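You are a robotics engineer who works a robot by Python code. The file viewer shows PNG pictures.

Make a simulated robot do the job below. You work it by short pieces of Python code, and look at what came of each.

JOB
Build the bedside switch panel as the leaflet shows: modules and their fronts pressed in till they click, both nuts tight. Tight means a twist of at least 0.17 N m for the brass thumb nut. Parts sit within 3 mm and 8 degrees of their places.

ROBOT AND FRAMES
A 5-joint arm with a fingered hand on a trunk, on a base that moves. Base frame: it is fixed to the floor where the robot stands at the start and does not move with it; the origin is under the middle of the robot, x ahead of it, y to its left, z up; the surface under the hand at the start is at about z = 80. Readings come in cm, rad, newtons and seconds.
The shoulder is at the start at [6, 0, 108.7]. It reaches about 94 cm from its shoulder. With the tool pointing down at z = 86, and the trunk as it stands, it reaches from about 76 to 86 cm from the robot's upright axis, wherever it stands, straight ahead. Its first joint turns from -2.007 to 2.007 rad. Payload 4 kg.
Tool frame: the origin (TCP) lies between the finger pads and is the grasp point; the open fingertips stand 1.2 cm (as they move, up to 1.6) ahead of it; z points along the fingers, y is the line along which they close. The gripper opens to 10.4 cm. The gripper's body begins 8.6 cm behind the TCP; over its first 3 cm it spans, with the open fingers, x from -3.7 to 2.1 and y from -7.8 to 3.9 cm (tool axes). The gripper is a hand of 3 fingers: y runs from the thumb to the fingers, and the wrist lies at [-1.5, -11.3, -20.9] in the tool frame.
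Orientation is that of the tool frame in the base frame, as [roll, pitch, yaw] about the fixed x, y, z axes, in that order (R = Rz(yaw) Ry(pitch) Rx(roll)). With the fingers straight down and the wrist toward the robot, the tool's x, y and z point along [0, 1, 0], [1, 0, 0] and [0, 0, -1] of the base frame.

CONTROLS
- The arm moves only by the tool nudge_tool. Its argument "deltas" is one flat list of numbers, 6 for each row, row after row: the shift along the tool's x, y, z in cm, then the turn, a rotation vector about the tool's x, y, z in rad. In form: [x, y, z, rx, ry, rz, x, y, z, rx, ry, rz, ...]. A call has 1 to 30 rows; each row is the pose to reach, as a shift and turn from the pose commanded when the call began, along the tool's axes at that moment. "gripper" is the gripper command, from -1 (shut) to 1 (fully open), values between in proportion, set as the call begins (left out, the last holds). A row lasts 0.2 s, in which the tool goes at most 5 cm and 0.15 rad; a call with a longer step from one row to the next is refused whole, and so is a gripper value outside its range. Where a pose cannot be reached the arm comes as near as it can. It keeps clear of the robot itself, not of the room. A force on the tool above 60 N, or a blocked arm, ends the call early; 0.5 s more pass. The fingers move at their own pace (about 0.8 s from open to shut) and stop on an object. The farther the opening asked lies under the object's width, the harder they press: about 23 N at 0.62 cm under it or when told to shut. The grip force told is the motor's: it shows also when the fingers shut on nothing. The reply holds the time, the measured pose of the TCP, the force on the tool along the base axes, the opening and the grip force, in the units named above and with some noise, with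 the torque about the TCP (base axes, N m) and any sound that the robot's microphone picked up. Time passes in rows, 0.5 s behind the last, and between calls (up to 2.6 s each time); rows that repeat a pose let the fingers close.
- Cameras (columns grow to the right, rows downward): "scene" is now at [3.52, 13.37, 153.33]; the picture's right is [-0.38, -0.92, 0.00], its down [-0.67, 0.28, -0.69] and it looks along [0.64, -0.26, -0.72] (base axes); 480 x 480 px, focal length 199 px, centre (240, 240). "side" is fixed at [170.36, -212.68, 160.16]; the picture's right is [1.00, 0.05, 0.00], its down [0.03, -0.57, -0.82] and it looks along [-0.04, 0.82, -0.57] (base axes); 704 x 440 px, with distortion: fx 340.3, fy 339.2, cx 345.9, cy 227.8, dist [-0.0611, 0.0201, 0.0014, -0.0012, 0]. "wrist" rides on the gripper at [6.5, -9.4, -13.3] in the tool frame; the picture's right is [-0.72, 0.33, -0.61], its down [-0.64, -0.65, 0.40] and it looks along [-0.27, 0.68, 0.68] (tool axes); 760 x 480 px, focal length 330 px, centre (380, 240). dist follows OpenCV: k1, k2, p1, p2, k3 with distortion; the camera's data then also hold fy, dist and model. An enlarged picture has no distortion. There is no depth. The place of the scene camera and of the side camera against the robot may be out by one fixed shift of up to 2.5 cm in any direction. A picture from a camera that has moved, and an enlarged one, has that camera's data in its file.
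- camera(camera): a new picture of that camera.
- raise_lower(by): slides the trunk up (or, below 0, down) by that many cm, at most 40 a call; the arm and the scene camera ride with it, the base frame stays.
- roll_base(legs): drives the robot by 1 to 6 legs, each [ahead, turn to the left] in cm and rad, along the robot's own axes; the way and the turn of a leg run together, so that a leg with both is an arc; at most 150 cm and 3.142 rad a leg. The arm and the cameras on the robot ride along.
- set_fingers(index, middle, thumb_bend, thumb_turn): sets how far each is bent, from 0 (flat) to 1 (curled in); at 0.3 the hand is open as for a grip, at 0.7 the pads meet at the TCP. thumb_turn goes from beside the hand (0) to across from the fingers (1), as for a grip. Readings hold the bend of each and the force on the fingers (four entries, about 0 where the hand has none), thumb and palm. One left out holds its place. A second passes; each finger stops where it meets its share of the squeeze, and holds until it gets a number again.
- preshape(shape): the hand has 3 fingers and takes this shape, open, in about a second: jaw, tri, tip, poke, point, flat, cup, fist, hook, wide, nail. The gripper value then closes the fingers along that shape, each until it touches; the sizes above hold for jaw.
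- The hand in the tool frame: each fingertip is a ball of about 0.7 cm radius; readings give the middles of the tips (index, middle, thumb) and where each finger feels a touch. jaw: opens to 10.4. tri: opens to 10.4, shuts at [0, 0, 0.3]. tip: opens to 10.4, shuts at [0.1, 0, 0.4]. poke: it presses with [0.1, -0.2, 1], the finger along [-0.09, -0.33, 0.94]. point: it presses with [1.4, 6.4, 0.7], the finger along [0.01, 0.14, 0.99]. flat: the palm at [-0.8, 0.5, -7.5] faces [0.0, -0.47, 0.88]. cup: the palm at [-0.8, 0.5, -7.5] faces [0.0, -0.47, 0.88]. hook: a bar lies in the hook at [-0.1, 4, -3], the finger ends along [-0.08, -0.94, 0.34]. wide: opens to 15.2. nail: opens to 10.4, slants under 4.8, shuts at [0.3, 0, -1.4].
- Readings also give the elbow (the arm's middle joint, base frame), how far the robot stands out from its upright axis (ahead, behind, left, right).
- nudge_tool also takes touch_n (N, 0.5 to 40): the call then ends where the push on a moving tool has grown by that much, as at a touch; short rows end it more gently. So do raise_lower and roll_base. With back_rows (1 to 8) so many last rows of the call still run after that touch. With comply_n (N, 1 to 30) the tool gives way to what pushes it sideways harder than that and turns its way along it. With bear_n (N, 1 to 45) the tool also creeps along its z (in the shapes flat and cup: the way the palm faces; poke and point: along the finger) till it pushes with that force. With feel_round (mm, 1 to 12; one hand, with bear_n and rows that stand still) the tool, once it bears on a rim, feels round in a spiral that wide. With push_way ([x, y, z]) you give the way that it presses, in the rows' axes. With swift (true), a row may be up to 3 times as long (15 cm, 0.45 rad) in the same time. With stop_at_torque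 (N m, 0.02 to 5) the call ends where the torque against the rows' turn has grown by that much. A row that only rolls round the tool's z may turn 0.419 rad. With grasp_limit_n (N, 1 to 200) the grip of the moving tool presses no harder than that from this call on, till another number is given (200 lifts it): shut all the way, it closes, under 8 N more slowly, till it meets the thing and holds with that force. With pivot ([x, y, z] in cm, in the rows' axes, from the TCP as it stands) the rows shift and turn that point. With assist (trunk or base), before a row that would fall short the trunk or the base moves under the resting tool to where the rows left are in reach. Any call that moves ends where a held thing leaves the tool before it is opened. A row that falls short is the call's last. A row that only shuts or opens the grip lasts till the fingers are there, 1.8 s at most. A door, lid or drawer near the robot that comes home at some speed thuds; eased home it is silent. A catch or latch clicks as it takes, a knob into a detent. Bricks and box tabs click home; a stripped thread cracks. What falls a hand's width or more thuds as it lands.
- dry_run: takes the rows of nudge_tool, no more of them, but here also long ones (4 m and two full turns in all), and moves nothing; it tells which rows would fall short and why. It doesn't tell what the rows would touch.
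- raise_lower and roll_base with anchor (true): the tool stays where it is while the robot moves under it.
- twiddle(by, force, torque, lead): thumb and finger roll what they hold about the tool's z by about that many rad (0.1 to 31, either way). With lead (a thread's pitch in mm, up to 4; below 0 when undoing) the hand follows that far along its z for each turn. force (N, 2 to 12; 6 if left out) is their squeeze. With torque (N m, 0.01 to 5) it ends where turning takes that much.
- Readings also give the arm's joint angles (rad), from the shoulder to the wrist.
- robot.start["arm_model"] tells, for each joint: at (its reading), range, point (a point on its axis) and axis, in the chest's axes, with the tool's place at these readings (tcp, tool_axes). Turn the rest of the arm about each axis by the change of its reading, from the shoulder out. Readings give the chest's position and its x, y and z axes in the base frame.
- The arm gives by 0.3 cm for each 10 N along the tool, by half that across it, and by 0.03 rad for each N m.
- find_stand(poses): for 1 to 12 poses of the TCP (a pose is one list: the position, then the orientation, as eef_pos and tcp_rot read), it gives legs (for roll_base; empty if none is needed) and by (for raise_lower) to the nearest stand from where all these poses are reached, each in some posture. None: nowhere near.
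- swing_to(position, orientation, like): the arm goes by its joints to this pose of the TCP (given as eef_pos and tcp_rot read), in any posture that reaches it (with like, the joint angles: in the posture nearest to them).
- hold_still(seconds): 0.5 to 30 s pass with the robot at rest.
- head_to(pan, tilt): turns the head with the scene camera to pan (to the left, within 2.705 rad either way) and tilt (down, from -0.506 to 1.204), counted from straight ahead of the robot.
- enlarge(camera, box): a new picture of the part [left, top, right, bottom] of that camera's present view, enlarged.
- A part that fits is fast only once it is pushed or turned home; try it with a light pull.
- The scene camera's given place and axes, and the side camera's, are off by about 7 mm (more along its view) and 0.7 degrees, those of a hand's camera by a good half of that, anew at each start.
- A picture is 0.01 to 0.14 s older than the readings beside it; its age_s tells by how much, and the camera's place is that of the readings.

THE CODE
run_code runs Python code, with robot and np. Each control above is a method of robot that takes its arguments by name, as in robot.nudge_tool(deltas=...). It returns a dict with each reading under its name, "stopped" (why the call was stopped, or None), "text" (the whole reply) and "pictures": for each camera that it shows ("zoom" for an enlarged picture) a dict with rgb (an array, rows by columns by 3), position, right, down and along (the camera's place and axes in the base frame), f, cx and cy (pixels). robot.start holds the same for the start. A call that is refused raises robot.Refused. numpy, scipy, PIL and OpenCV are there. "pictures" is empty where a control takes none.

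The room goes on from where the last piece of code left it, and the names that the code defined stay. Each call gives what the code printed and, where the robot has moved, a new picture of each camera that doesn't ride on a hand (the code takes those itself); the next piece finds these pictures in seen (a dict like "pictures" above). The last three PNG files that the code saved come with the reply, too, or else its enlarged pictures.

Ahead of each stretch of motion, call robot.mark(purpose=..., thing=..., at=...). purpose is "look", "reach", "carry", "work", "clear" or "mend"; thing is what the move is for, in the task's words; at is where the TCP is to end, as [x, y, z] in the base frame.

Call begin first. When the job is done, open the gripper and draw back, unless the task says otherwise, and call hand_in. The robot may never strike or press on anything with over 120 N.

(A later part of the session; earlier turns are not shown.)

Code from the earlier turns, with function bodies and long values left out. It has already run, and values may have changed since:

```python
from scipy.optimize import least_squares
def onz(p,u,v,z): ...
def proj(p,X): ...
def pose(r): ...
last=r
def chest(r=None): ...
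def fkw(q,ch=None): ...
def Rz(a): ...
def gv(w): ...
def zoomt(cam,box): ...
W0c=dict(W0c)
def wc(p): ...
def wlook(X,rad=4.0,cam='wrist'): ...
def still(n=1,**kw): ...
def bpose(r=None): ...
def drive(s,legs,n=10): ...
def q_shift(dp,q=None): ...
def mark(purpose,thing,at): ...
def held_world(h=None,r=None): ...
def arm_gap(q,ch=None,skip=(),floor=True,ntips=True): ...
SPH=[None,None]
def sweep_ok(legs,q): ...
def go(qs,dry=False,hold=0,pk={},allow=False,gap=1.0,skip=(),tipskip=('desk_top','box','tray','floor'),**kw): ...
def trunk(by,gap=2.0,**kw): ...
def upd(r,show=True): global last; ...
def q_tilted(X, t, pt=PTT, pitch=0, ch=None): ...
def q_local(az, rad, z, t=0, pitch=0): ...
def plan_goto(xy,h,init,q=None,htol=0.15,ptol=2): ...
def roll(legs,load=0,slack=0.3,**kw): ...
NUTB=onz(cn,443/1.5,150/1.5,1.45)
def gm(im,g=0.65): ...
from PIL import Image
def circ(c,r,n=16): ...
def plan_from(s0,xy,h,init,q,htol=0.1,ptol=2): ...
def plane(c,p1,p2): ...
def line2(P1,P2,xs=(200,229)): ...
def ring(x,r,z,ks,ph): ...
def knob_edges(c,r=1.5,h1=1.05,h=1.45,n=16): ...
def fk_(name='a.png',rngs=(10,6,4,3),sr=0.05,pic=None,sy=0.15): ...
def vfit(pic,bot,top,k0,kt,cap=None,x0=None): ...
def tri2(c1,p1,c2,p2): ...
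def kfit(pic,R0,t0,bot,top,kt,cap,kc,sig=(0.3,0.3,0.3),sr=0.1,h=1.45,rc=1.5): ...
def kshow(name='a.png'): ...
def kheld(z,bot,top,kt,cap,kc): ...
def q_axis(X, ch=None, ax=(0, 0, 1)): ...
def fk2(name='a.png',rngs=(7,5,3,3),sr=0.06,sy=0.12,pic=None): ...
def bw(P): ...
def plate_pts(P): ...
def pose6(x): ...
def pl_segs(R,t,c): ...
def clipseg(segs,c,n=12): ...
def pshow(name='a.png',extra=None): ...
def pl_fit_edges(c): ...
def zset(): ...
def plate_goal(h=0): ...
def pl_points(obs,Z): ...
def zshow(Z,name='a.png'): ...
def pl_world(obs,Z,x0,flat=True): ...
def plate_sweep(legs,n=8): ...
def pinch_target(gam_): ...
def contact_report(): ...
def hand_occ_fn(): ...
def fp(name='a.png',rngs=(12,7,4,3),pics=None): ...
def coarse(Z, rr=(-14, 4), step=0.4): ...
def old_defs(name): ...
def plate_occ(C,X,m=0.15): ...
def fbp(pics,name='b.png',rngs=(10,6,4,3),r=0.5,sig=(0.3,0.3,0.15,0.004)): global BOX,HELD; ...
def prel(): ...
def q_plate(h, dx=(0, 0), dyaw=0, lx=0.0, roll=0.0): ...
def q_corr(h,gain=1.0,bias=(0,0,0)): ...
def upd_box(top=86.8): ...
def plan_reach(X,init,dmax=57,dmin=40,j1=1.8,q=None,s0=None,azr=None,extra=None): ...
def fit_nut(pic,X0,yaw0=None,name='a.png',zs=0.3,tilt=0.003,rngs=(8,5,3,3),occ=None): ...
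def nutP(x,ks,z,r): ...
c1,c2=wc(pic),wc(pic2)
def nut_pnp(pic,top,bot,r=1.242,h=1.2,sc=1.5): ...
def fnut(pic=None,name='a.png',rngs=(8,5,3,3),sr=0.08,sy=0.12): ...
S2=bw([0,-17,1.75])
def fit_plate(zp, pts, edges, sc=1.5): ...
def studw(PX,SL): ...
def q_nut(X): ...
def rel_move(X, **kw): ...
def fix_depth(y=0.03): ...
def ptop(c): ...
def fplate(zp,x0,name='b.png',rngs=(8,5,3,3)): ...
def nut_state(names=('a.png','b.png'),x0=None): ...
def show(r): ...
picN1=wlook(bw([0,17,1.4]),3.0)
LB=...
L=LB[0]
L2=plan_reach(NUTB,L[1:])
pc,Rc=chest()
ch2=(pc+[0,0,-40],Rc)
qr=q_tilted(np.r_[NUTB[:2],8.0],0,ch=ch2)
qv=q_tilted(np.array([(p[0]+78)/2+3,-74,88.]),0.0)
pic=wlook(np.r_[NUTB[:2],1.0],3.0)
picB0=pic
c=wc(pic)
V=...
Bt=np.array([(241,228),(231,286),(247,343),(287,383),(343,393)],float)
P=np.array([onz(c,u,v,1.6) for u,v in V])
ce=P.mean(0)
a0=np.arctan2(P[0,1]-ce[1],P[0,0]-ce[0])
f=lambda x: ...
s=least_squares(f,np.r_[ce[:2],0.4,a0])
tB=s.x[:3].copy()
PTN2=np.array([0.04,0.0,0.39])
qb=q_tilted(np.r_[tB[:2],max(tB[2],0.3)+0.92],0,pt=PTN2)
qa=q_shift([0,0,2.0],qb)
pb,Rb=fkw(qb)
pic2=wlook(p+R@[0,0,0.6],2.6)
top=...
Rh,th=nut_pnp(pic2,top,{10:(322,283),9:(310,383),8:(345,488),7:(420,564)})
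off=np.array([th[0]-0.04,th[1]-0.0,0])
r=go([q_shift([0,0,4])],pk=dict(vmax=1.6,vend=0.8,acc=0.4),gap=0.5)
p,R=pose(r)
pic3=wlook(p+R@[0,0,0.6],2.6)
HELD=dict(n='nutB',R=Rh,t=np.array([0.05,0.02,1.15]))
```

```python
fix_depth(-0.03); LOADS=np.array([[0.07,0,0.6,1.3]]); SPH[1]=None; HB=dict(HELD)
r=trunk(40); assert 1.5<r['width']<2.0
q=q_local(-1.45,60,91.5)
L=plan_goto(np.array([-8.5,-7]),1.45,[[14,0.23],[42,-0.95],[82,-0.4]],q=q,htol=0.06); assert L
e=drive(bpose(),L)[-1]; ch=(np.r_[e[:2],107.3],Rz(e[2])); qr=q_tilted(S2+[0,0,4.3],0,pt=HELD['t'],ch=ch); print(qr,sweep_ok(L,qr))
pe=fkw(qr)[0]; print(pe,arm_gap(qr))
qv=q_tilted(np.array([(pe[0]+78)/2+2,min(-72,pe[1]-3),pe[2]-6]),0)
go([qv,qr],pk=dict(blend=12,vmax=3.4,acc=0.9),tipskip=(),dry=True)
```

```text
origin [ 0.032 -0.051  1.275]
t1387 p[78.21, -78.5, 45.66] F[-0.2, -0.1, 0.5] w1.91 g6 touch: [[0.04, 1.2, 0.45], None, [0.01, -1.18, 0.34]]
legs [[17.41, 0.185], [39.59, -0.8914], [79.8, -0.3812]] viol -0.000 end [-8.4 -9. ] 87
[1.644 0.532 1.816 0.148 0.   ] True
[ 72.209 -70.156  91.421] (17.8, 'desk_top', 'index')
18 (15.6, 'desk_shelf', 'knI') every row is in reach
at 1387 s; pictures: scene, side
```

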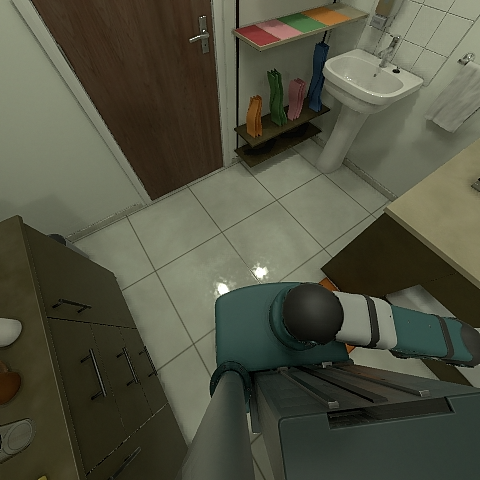

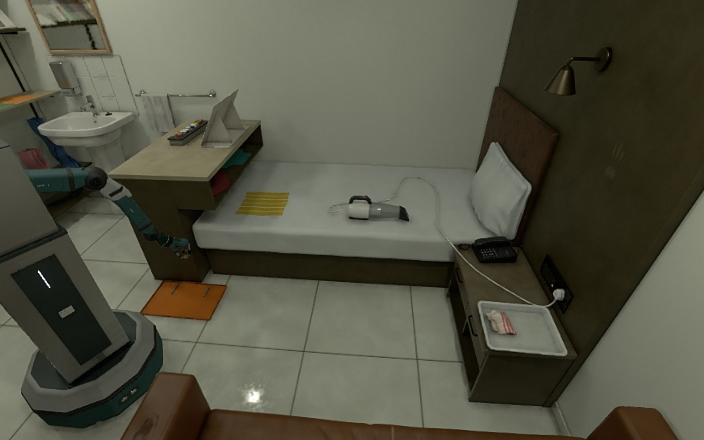

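```python
L=plan_goto(np.array([-8.5,-6]),1.28,[[14,0.23],[42,-0.95],[82,-0.55]],q=qr,htol=0.05); assert L
e=drive(bpose(),L)[-1]; ch=(np.r_[e[:2],107.3],Rz(e[2])); qr=q_tilted(S2+[0,0,4.3],0,pt=HELD['t'],ch=ch); assert sweep_ok(L,qr)
pe=fkw(qr)[0]; print(pe,qr)
qv=q_tilted(np.array([(pe[0]+78)/2+2,min(-72,pe[1]-3),pe[2]-8]),0)
r=go([qv,qr],pk=dict(blend=12,vmax=3.4,acc=0.9),tipskip=())
assert np.linalg.norm(pose(r)[0]-pe)<1.5 and 1.5<r['width']<2.1
roll(L[:-1]); assert 1.5<last['width']<2.1
L2=plan_goto(e[:2],e[2],L[-1:],htol=0.05,ptol=1.2) or plan_goto(e[:2],e[2],[[L[-1][0]/2,L[-1][1]/2]]*2,htol=0.05,ptol=1.2); assert L2
roll(L2); assert 1.5<last['width']<2.1
pic=wlook(np.array([S2,pose(last)[0]]),2.5); Image.fromarray(gm(pic['rgb'])).resize((1140,720),Image.LANCZOS).save('a.png')
zp=zoomt('wrist',[180,250,540,477]); Image.fromarray(gm(zp['rgb'])).resize((1140,720),Image.LANCZOS).save('b.png')
```

```text
legs [[17.29, 0.179], [34.06, -0.6986], [88.22, -0.7481]] viol -0.000 end [-8.1 -8. ] 76
[ 63.213 -66.547  91.421] [1.481 0.503 1.865 0.128 0.   ]
t1392 p[63.05, -66.7, 91.44] F[-0.2, 0.3, -0.3] w1.77 g7 touch: [[0.04, 1.27, 0.39], None, [-0.15, -1.21, 0.27]]
t1395 p[47.68, -54.19, 91.5] F[-0.7, -0.8, -1.0] w1.87 g7 touch: [[0.1, 1.19, 0.4], None, [-0.09, -1.09, 0.4]]
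base [  3.22 -93.46] 119.0 planned [  3.3  -93.41] 119.1 read [3.18, -93.66, 2.075]
legs [[87.06, -0.7408]] viol -0.000 end [-8.3 -9.2] 77
t1400 p[50.99, -9.77, 91.45] F[-0.8, 0.8, 0.1] w1.87 g8 touch: [[0.09, 1.15, 0.35], None, [-0.13, -1.11, 0.32]]
base [-8.31 -8.64] 76.5 planned [-8.29 -9.16] 76.6 read [-8.37, -8.34, 1.333]
at 1400 s; pictures: scene, side, a.png, b.png
```

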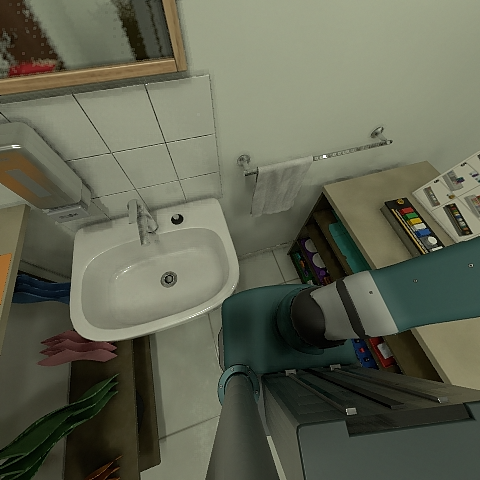

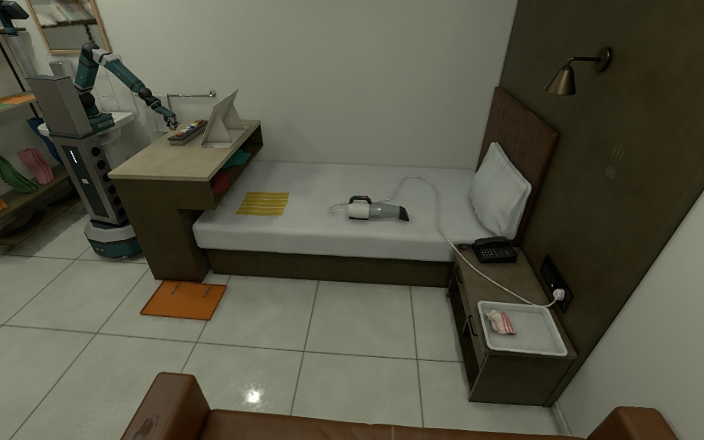

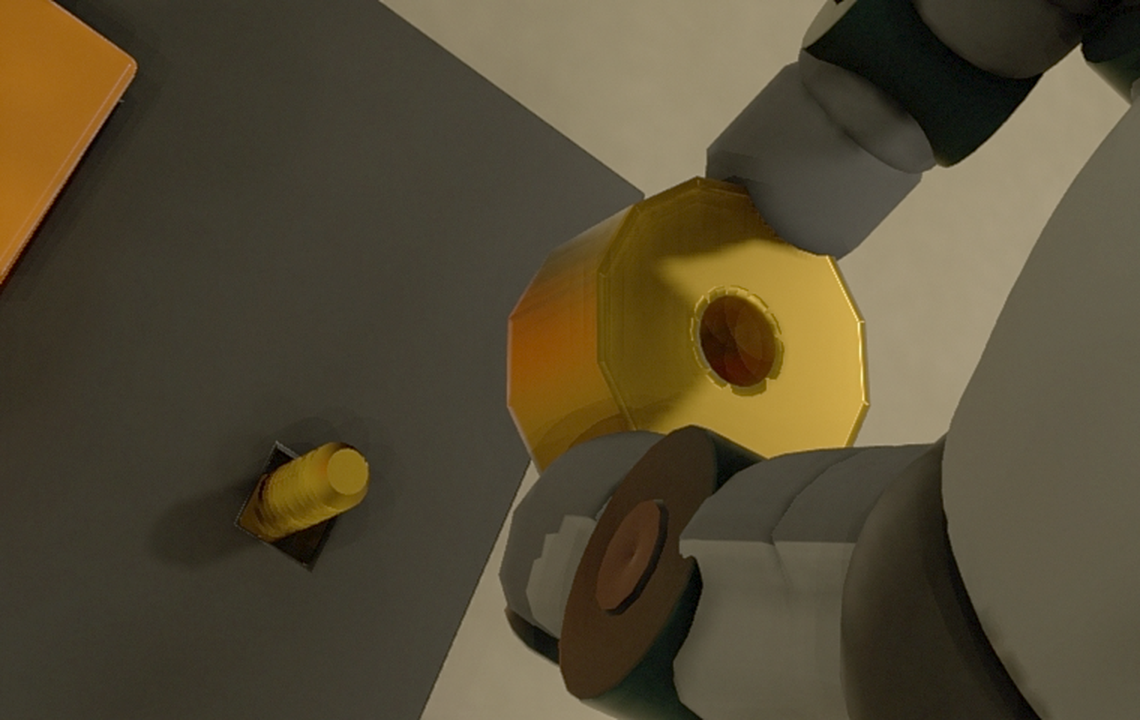

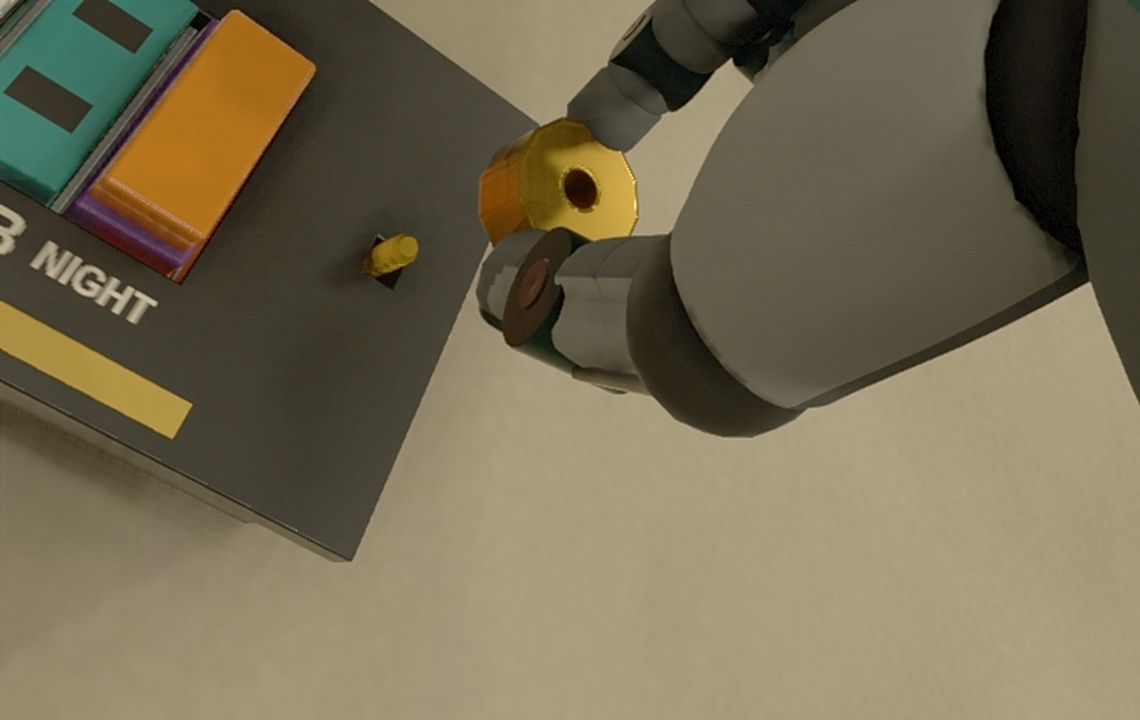

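```python
PX3=fit_plate(zp,{(-4.98,-18.975):(352,560),(4.98,-18.975):(538,124)},[(-4.98,(0,380)),(4.98,(370,0))])
Rr,tt=fplate(zp,PX3,rngs=(5,4,3,3)); c=wc(pic); zt=(Rr@[0,-17,0.82]+tt)[2]
print('hole',[(Rr.T@(onz(c,u/1.5,v/1.5,zt)-tt)).round(2) for u,v in((278,441),(234,523),(310,570))])
X=onz(c,347/1.5,470/1.5,zt+1.0); SL2=Rr.T@(X-tt); print(X.round(3),SL2.round(3))
fnut(); fix_depth(-0.03); print(held_world()[1],held_world()[0][:,2])
```

```text
plate [52.437  7.531 84.011] -4.59 [-0.3  0.   0.8 -0.6 -0.1  0.5]
plate at stud [51.027 -9.419 84.875] yaw -4.71 [0.02 0.05] 138 1.0 [0.01  0.019 0.035 0.002 0.004 0.004]
hole [array([  0.46, -16.59,   0.82]), array([ -0.39, -16.58,   0.82]), array([ -0.39, -17.41,   0.82])]
[51.159 -9.395 85.875] [  0.128 -16.965   1.82 ]
held origin [-0.017  0.123  1.453] centre [-0.02   0.134  0.653] axis [-0.003  0.014 -1.   ] change [-0.03  0.16  0.18] [-1.5  0.5 -3.2] 126 0.96 [0.009 0.014 0.02  0.003 0.005 0.015]
origin [ 0.095 -0.041  1.212]
[50.966 -9.672 90.237] [ 0.011 -0.004  1.   ]
at 1400 s; pictures: b.png, a.png
```

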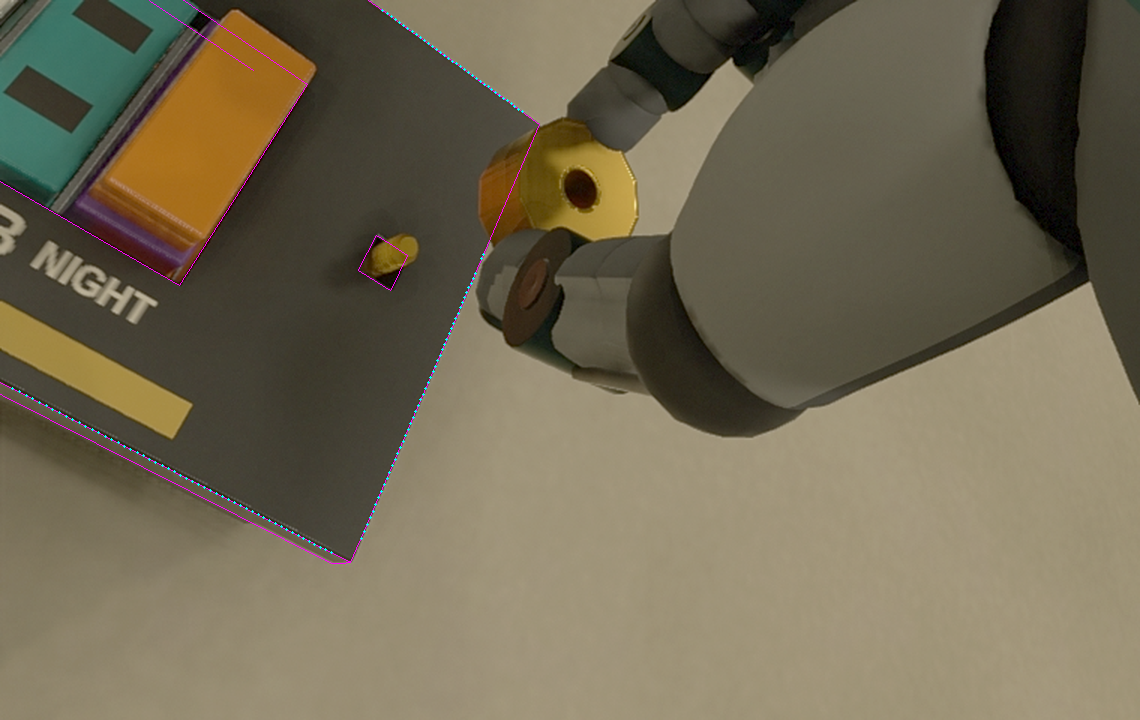

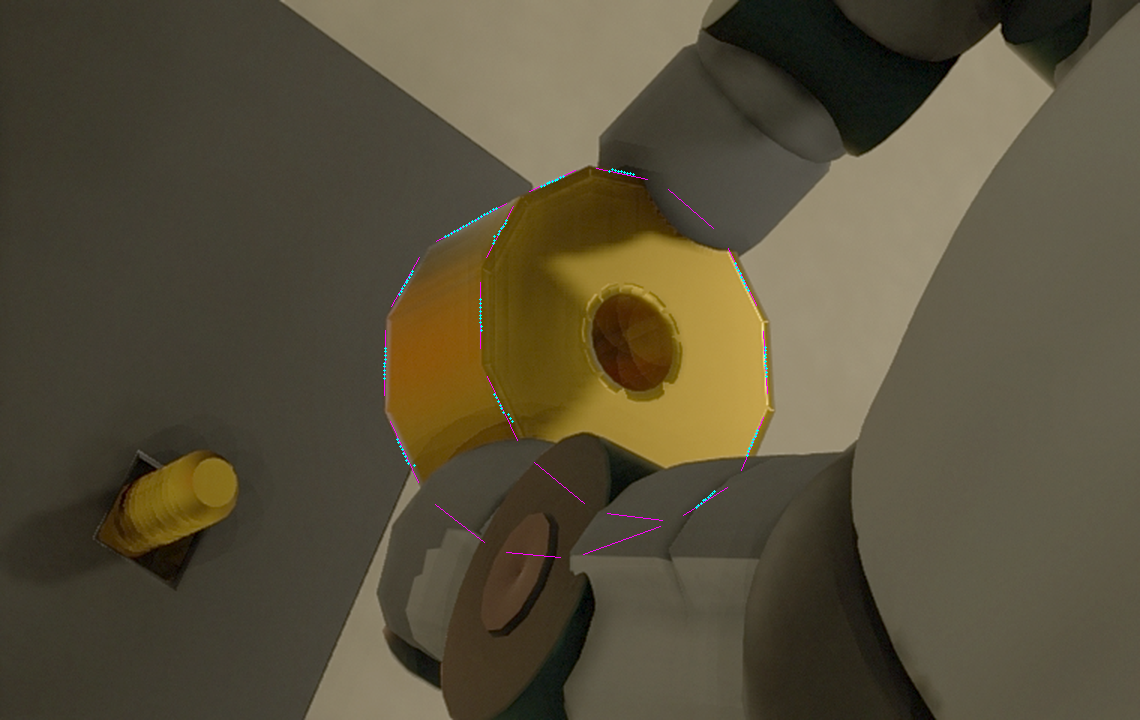

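```python
fix_depth(0.0)
d=X+[0,0,0.5]-held_world()[1]
r=go([q_shift(d*[1,1,0.6]),q_shift(d)],pk=dict(vmax=1.2,vend=0.1,acc=0.25,blend=0.8),gap=-9,skip=('box',),hold=1)
fnut(); fix_depth(0.0)
zp=zoomt('wrist',[150,250,510,477]); Rr,tt=fplate(zp,PX3,rngs=(7,5,3,3)); Rw,tw=held_world(r=zp['read']); e=Rr.T@(tw-tt)-SL2; print('nut - stud top (plate frame)',e.round(3))
```

```text
origin [ 0.075 -0.011  1.256]
t1402 p[51.14, -9.48, 87.5] F[0.0, 0.1, -0.2] w1.87 g7 touch: [[0.1, 1.2, 0.36], None, [-0.11, -1.1, 0.32]]
held origin [-0.042  0.156  1.497] centre [-0.041  0.164  0.697] axis [ 0.001  0.01  -1.   ] change [-0.11  0.16  0.24] [-0.3  0.  -0.3] 126 0.95 [0.008 0.013 0.018 0.003 0.005 0.014]
origin [ 0.07  -0.008  1.256]
plate at stud [51.083 -9.414 84.711] yaw -4.68 [0.01 0.02] 100 1.0 [0.011 0.03  0.039 0.001 0.004 0.004]
nut - stud top (plate frame) [-0.069 -0.023  0.533]
at 1402 s; pictures: scene, side, a.png, b.png
```

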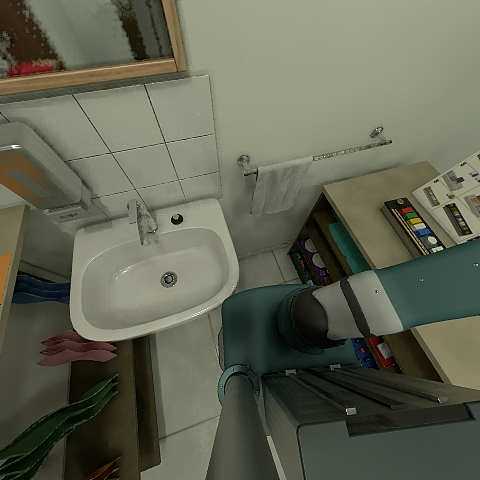

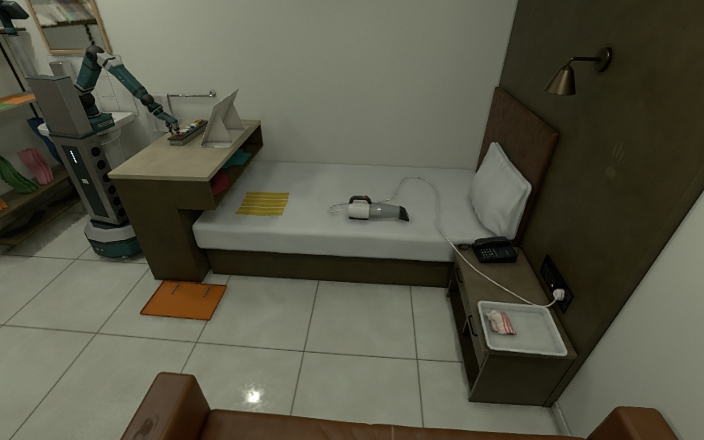

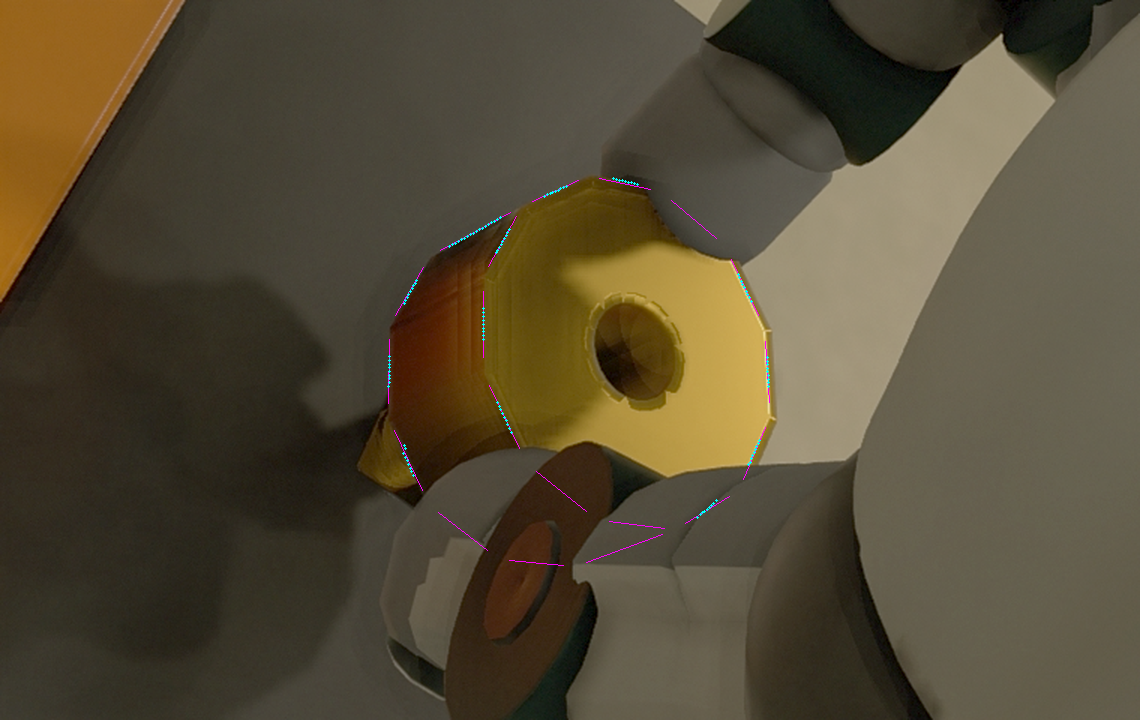

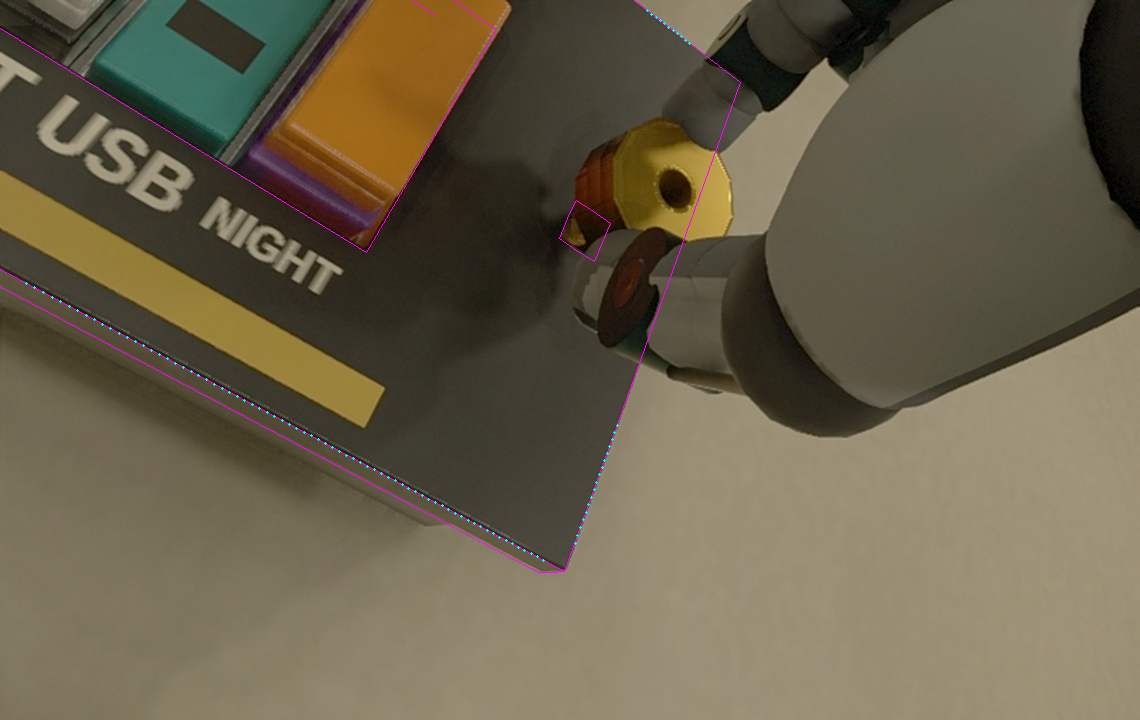

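```python
z0=pose(last)[0][2]
r=go([q_shift([0.05,0.02,-0.3]),q_shift([0.05,0.02,-1.4])],pk=dict(vmax=0.13,vend=0.07,acc=0.07,blend=0.1),gap=-9,skip=('box',),touch_n=2.0); show(r)
fnut(); fix_depth(0.0)
zp=zoomt('wrist',[150,250,510,477]); Rr,tt=fplate(zp,PX3,rngs=(7,5,3,3)); Rw,tw=held_world(r=zp['read']); e=Rr.T@(tw-tt)-SL2; print('nut - stud top (plate frame)',e.round(3),pose(r)[0][2]-z0)
```

```text
t1405 p[51.24, -9.49, 86.24] F[0.4, -0.4, 0.2] w1.88 g7 touch: [[0.1, 1.21, 0.36], None, [-0.02, -1.12, 0.32]]
contact_force: [0.4, -0.4, 0.2]
moment: [0.0, 0.0, 0.03]
finger forces: [5.4, 0.1, 0.0, 0.0, 5.7, 0.0]
fingertips: [[0.02, 1.64, 0.37], [-0.83, -0.2, -5.8], [0.09, -1.62, 0.29]]
touch: [[0.1, 1.21, 0.36], -, [-0.02, -1.12, 0.32]]
joints allow a turn about the tool's z of: [0.0, 0.0]
stops so far: 2
held origin [0.063 0.084 1.414] centre [0.051 0.093 0.614] axis [-0.016  0.011 -1.   ] change [-0.02  0.09  0.16] [ 0.7 -0.7  2. ] 106 0.96 [0.011 0.015 0.024 0.003 0.006 0.021]
origin [ 0.126 -0.009  1.277]
plate at stud [51.067 -9.419 84.775] yaw -4.67 [0.03 0.06] 96 1.0 [0.014 0.041 0.065 0.001 0.004 0.003]
nut - stud top (plate frame) [ 0.052  0.038 -0.812] -1.2600000000000051
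at 1405 s; pictures: scene, side, a.png, b.png
```

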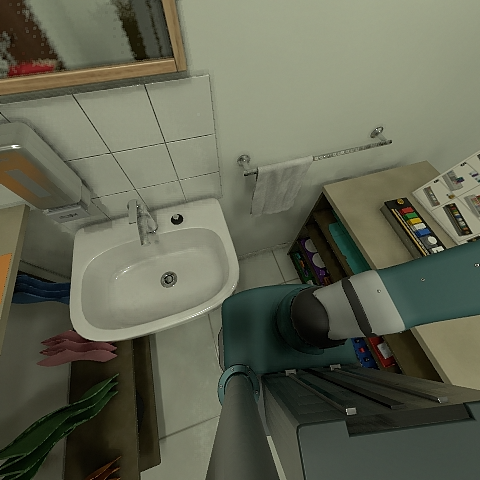

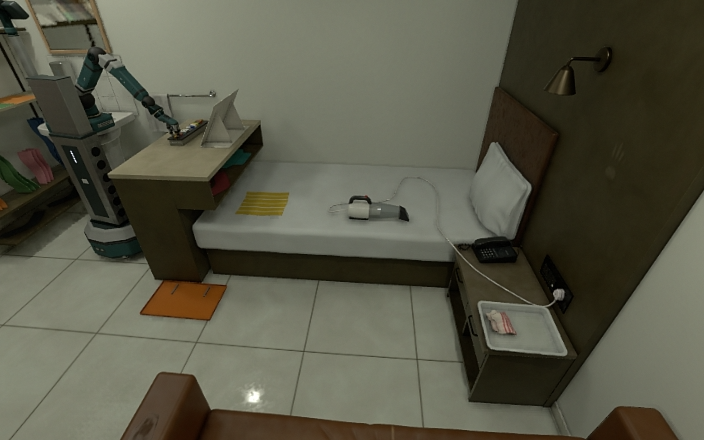

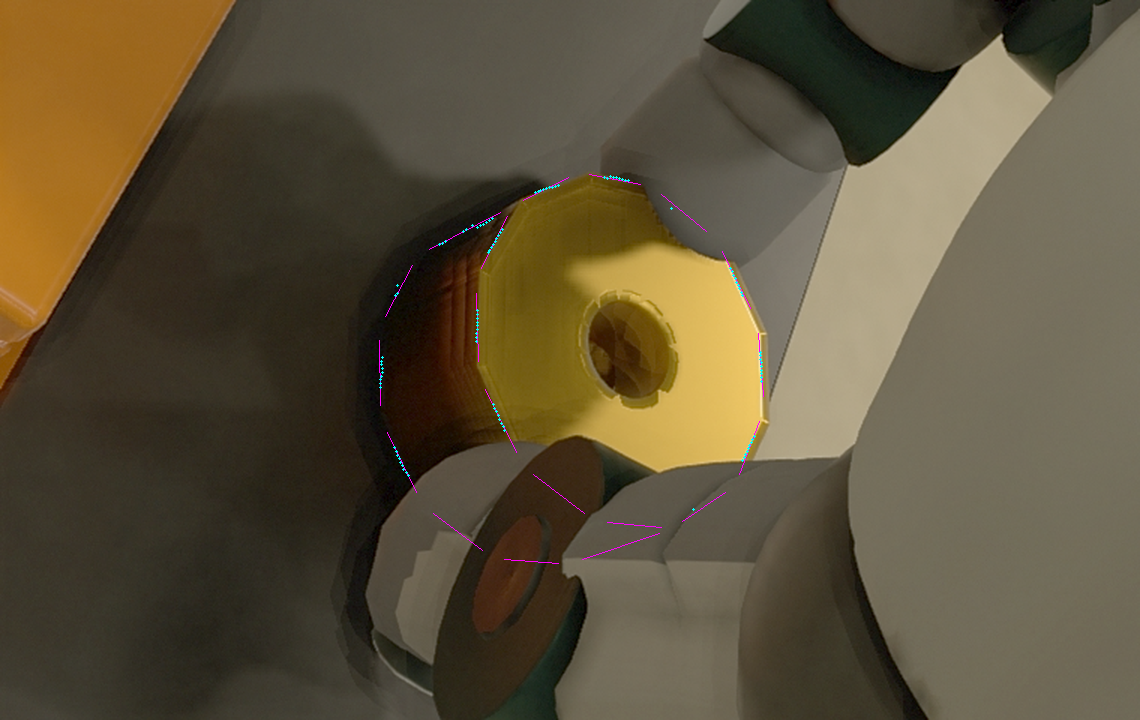

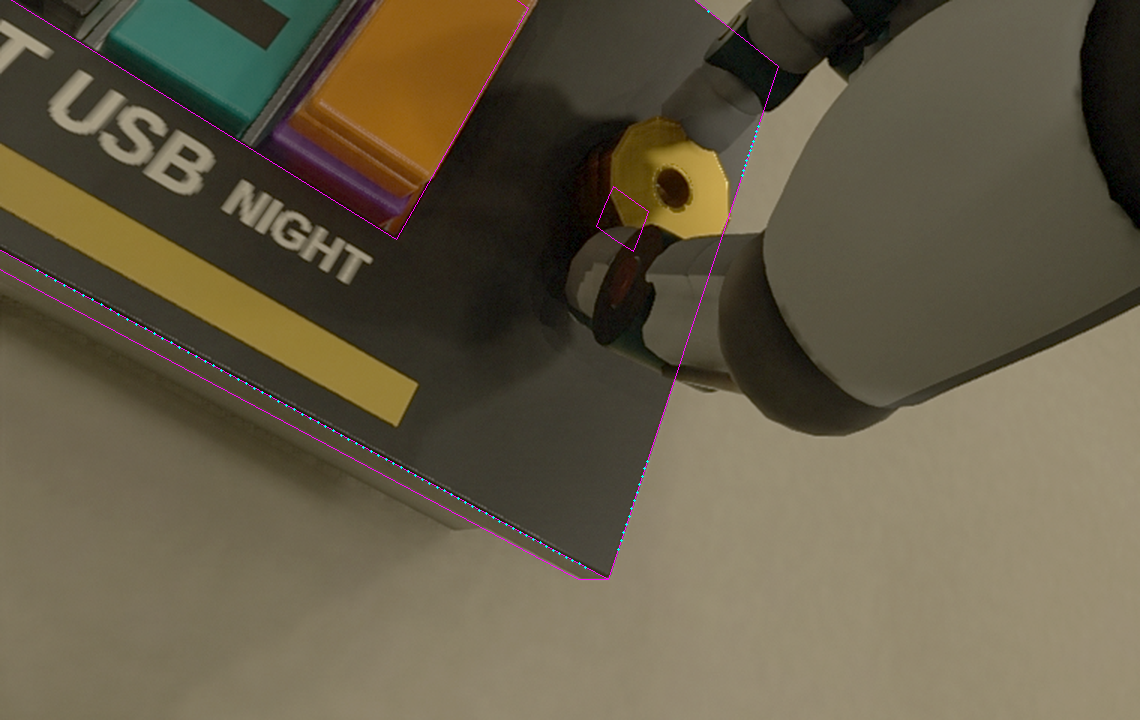

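```python
mark('work','second brass thumb nut',pose(last)[0]-[0,0,0.2])
r=upd(robot.nudge_tool(deltas=sum([[0,0,z,0,0,0] for z in (0.1,0.2,0.3,0.45,0.6,0.8,1.0,1.15,1.25,1.25,1.25,1.25)],[]),touch_n=16)); show(r)
p,R=pose(last); pic=wlook(p+R@[0,0,0.6],2.6); Image.fromarray(gm(pic['rgb'])).resize((1140,720),Image.LANCZOS).save('a.png')
sd=wlook(p,4,'side'); Image.fromarray(gm(sd['rgb'])).save('c.png')
```

```text
t1407 p[51.31, -9.55, 86.07] F[-0.4, 0.3, 2.1] w1.90 g7 touch: [[0.13, 1.19, 0.42], None, [-0.02, -1.19, 0.34]] stopped: stopped in row 9: the force on the tool changed by as much as was asked; the commanded pose now lies on the ro
contact_force: [-0.4, 0.3, 2.1]
moment: [0.01, 0.0, 0.01]
finger forces: [5.7, 0.1, 0.1, 0.0, 6.4, 0.1]
fingertips: [[0.02, 1.64, 0.37], [-0.83, -0.2, -5.8], [0.06, -1.75, 0.35]]
touch: [[0.13, 1.19, 0.42], -, [-0.02, -1.19, 0.34]]
joints allow a turn about the tool's z of: [0.0, 0.0]
stops so far: 2
stopped in row 9: the force on the tool changed by as much as was asked; the commanded pose now lies on the row's line, as far along as the tool got
at 1407 s; pictures: scene, side, a.png, c.png
```

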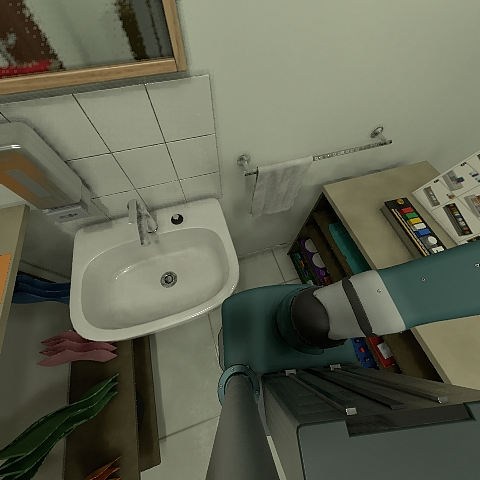

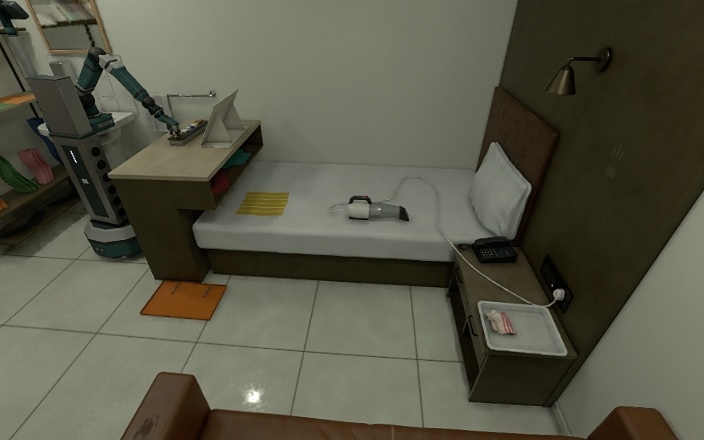

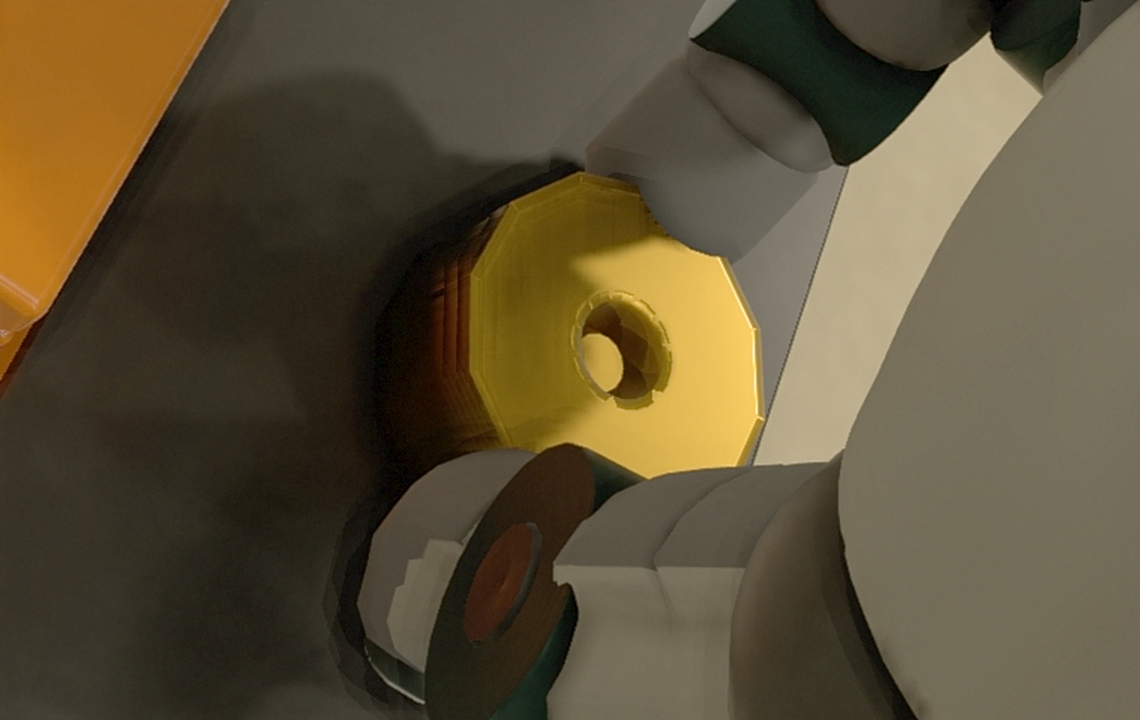

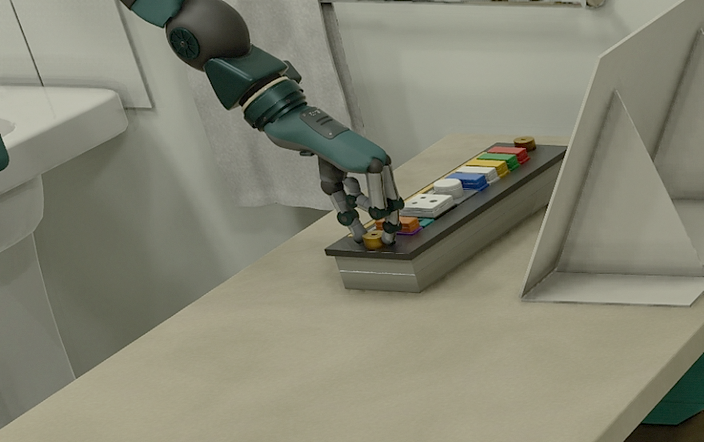

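```python
picP=pic
r=upd(robot.twiddle(by=7,force=8,torque=0.11,lead=1.0)); show(r)
p,R=pose(last); pic=wlook(p+R@[0,0,0.6],2.6); Image.fromarray(gm(pic['rgb'])).resize((1140,720),Image.LANCZOS).save('a.png')
```

```text
t1431 p[51.14, -9.56, 86.04] F[-0.5, -0.6, 3.6] w2.54 g0 touch: [[1.05, 1.96, 1.23], None, [-0.44, -2.17, 1.2]]
contact_force: [-0.5, -0.6, 3.6]
moment: [-0.03, 0.03, -0.01]
finger forces: [1.2, 0.0, 0.0, 0.0, 2.7, 0.0]
fingertips: [[0.67, 1.82, 0.35], [-0.74, -0.34, -5.09], [-0.8, -1.92, 0.26]]
touch: [[1.05, 1.96, 1.23], -, [-0.44, -2.17, 1.2]]
stops so far: 2
fingers rolled: 6.999
strokes: 12
at 1431 s; pictures: scene, side, a.png
```

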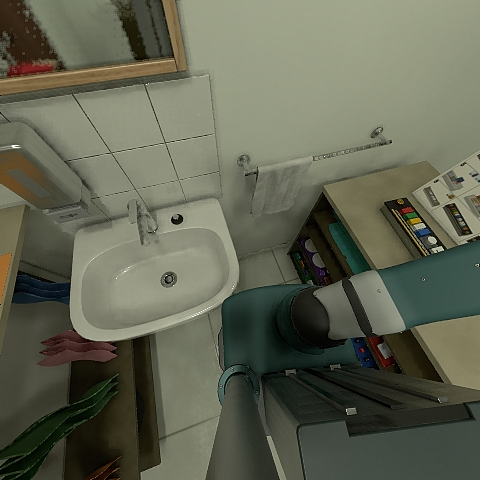

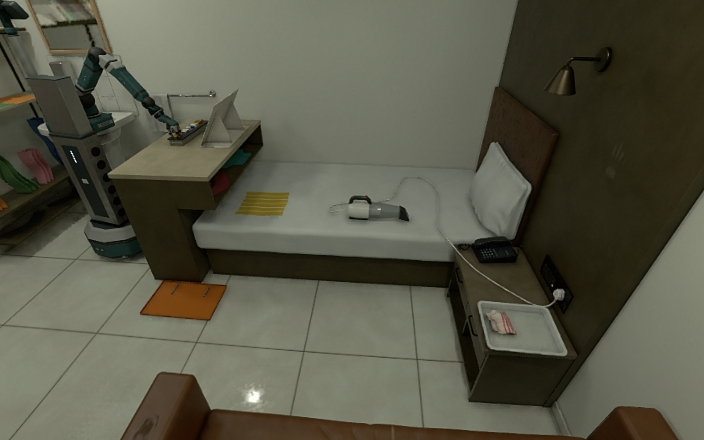

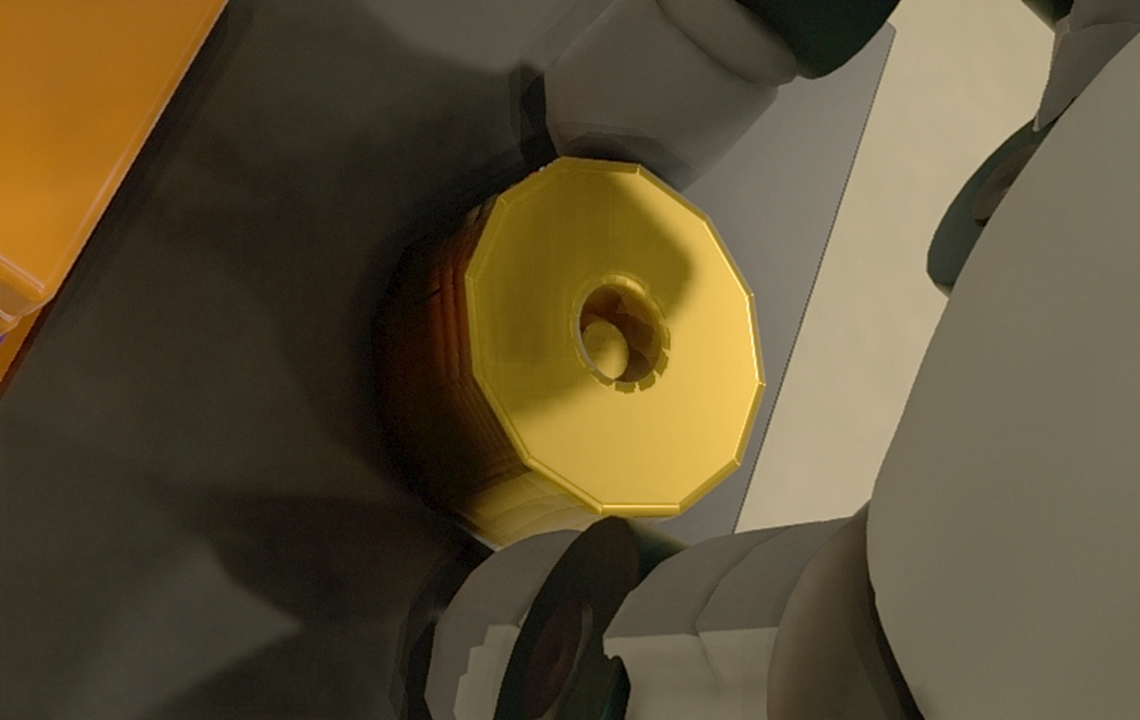

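```python
import cv2
def rect(c,ce,z,half=0.6,n=480):
    g=np.linspace(-half,half,n); X,Y=np.meshgrid(g,-g); P=np.c_[X.ravel()+ce[0],Y.ravel()+ce[1],np.full(n*n,z)]; uv=proj(c,P).astype(np.float32)-0.5
    im=cv2.remap(c['rgb'],uv[:,0].reshape(n,n),uv[:,1].reshape(n,n),cv2.INTER_CUBIC).astype(float)
    lo,hi=np.percentile(im,[20,99.7]); return np.clip((im-lo*0.8)/(hi-lo*0.8)*255,0,255).astype(np.uint8)
def face(c,u,v,z,**k): return rect(c,onz(c,u,v,z),z,**k)
cB0=dict(wc(picB0)); cB0['rgb']=picB0['rgb']; cN=dict(wc(picN1)); cN['rgb']=picN1['rgb']; cP_=dict(wc(pic)); cP_['rgb']=pic['rgb']
cW=dict(wc(W0c)); cW['rgb']=W0c['rgb']
ims=[face(c1,385,241,1.34),face(cN,400,250,86.1),face(cB0,385,256,1.69),face(cP_,621/1.5,333/1.5,86.0),face(cW,320+281/5,220+232/4,81.6),face(cW,320+605/5,220+388/4,81.6)]
W=Image.new('RGB',(1440,960))
for i,m in enumerate(ims): W.paste(Image.fromarray(m),((i%3)*480,(i//3)*480))
W.save('c.png')
```

```text
at 1431 s; pictures: c.png
```

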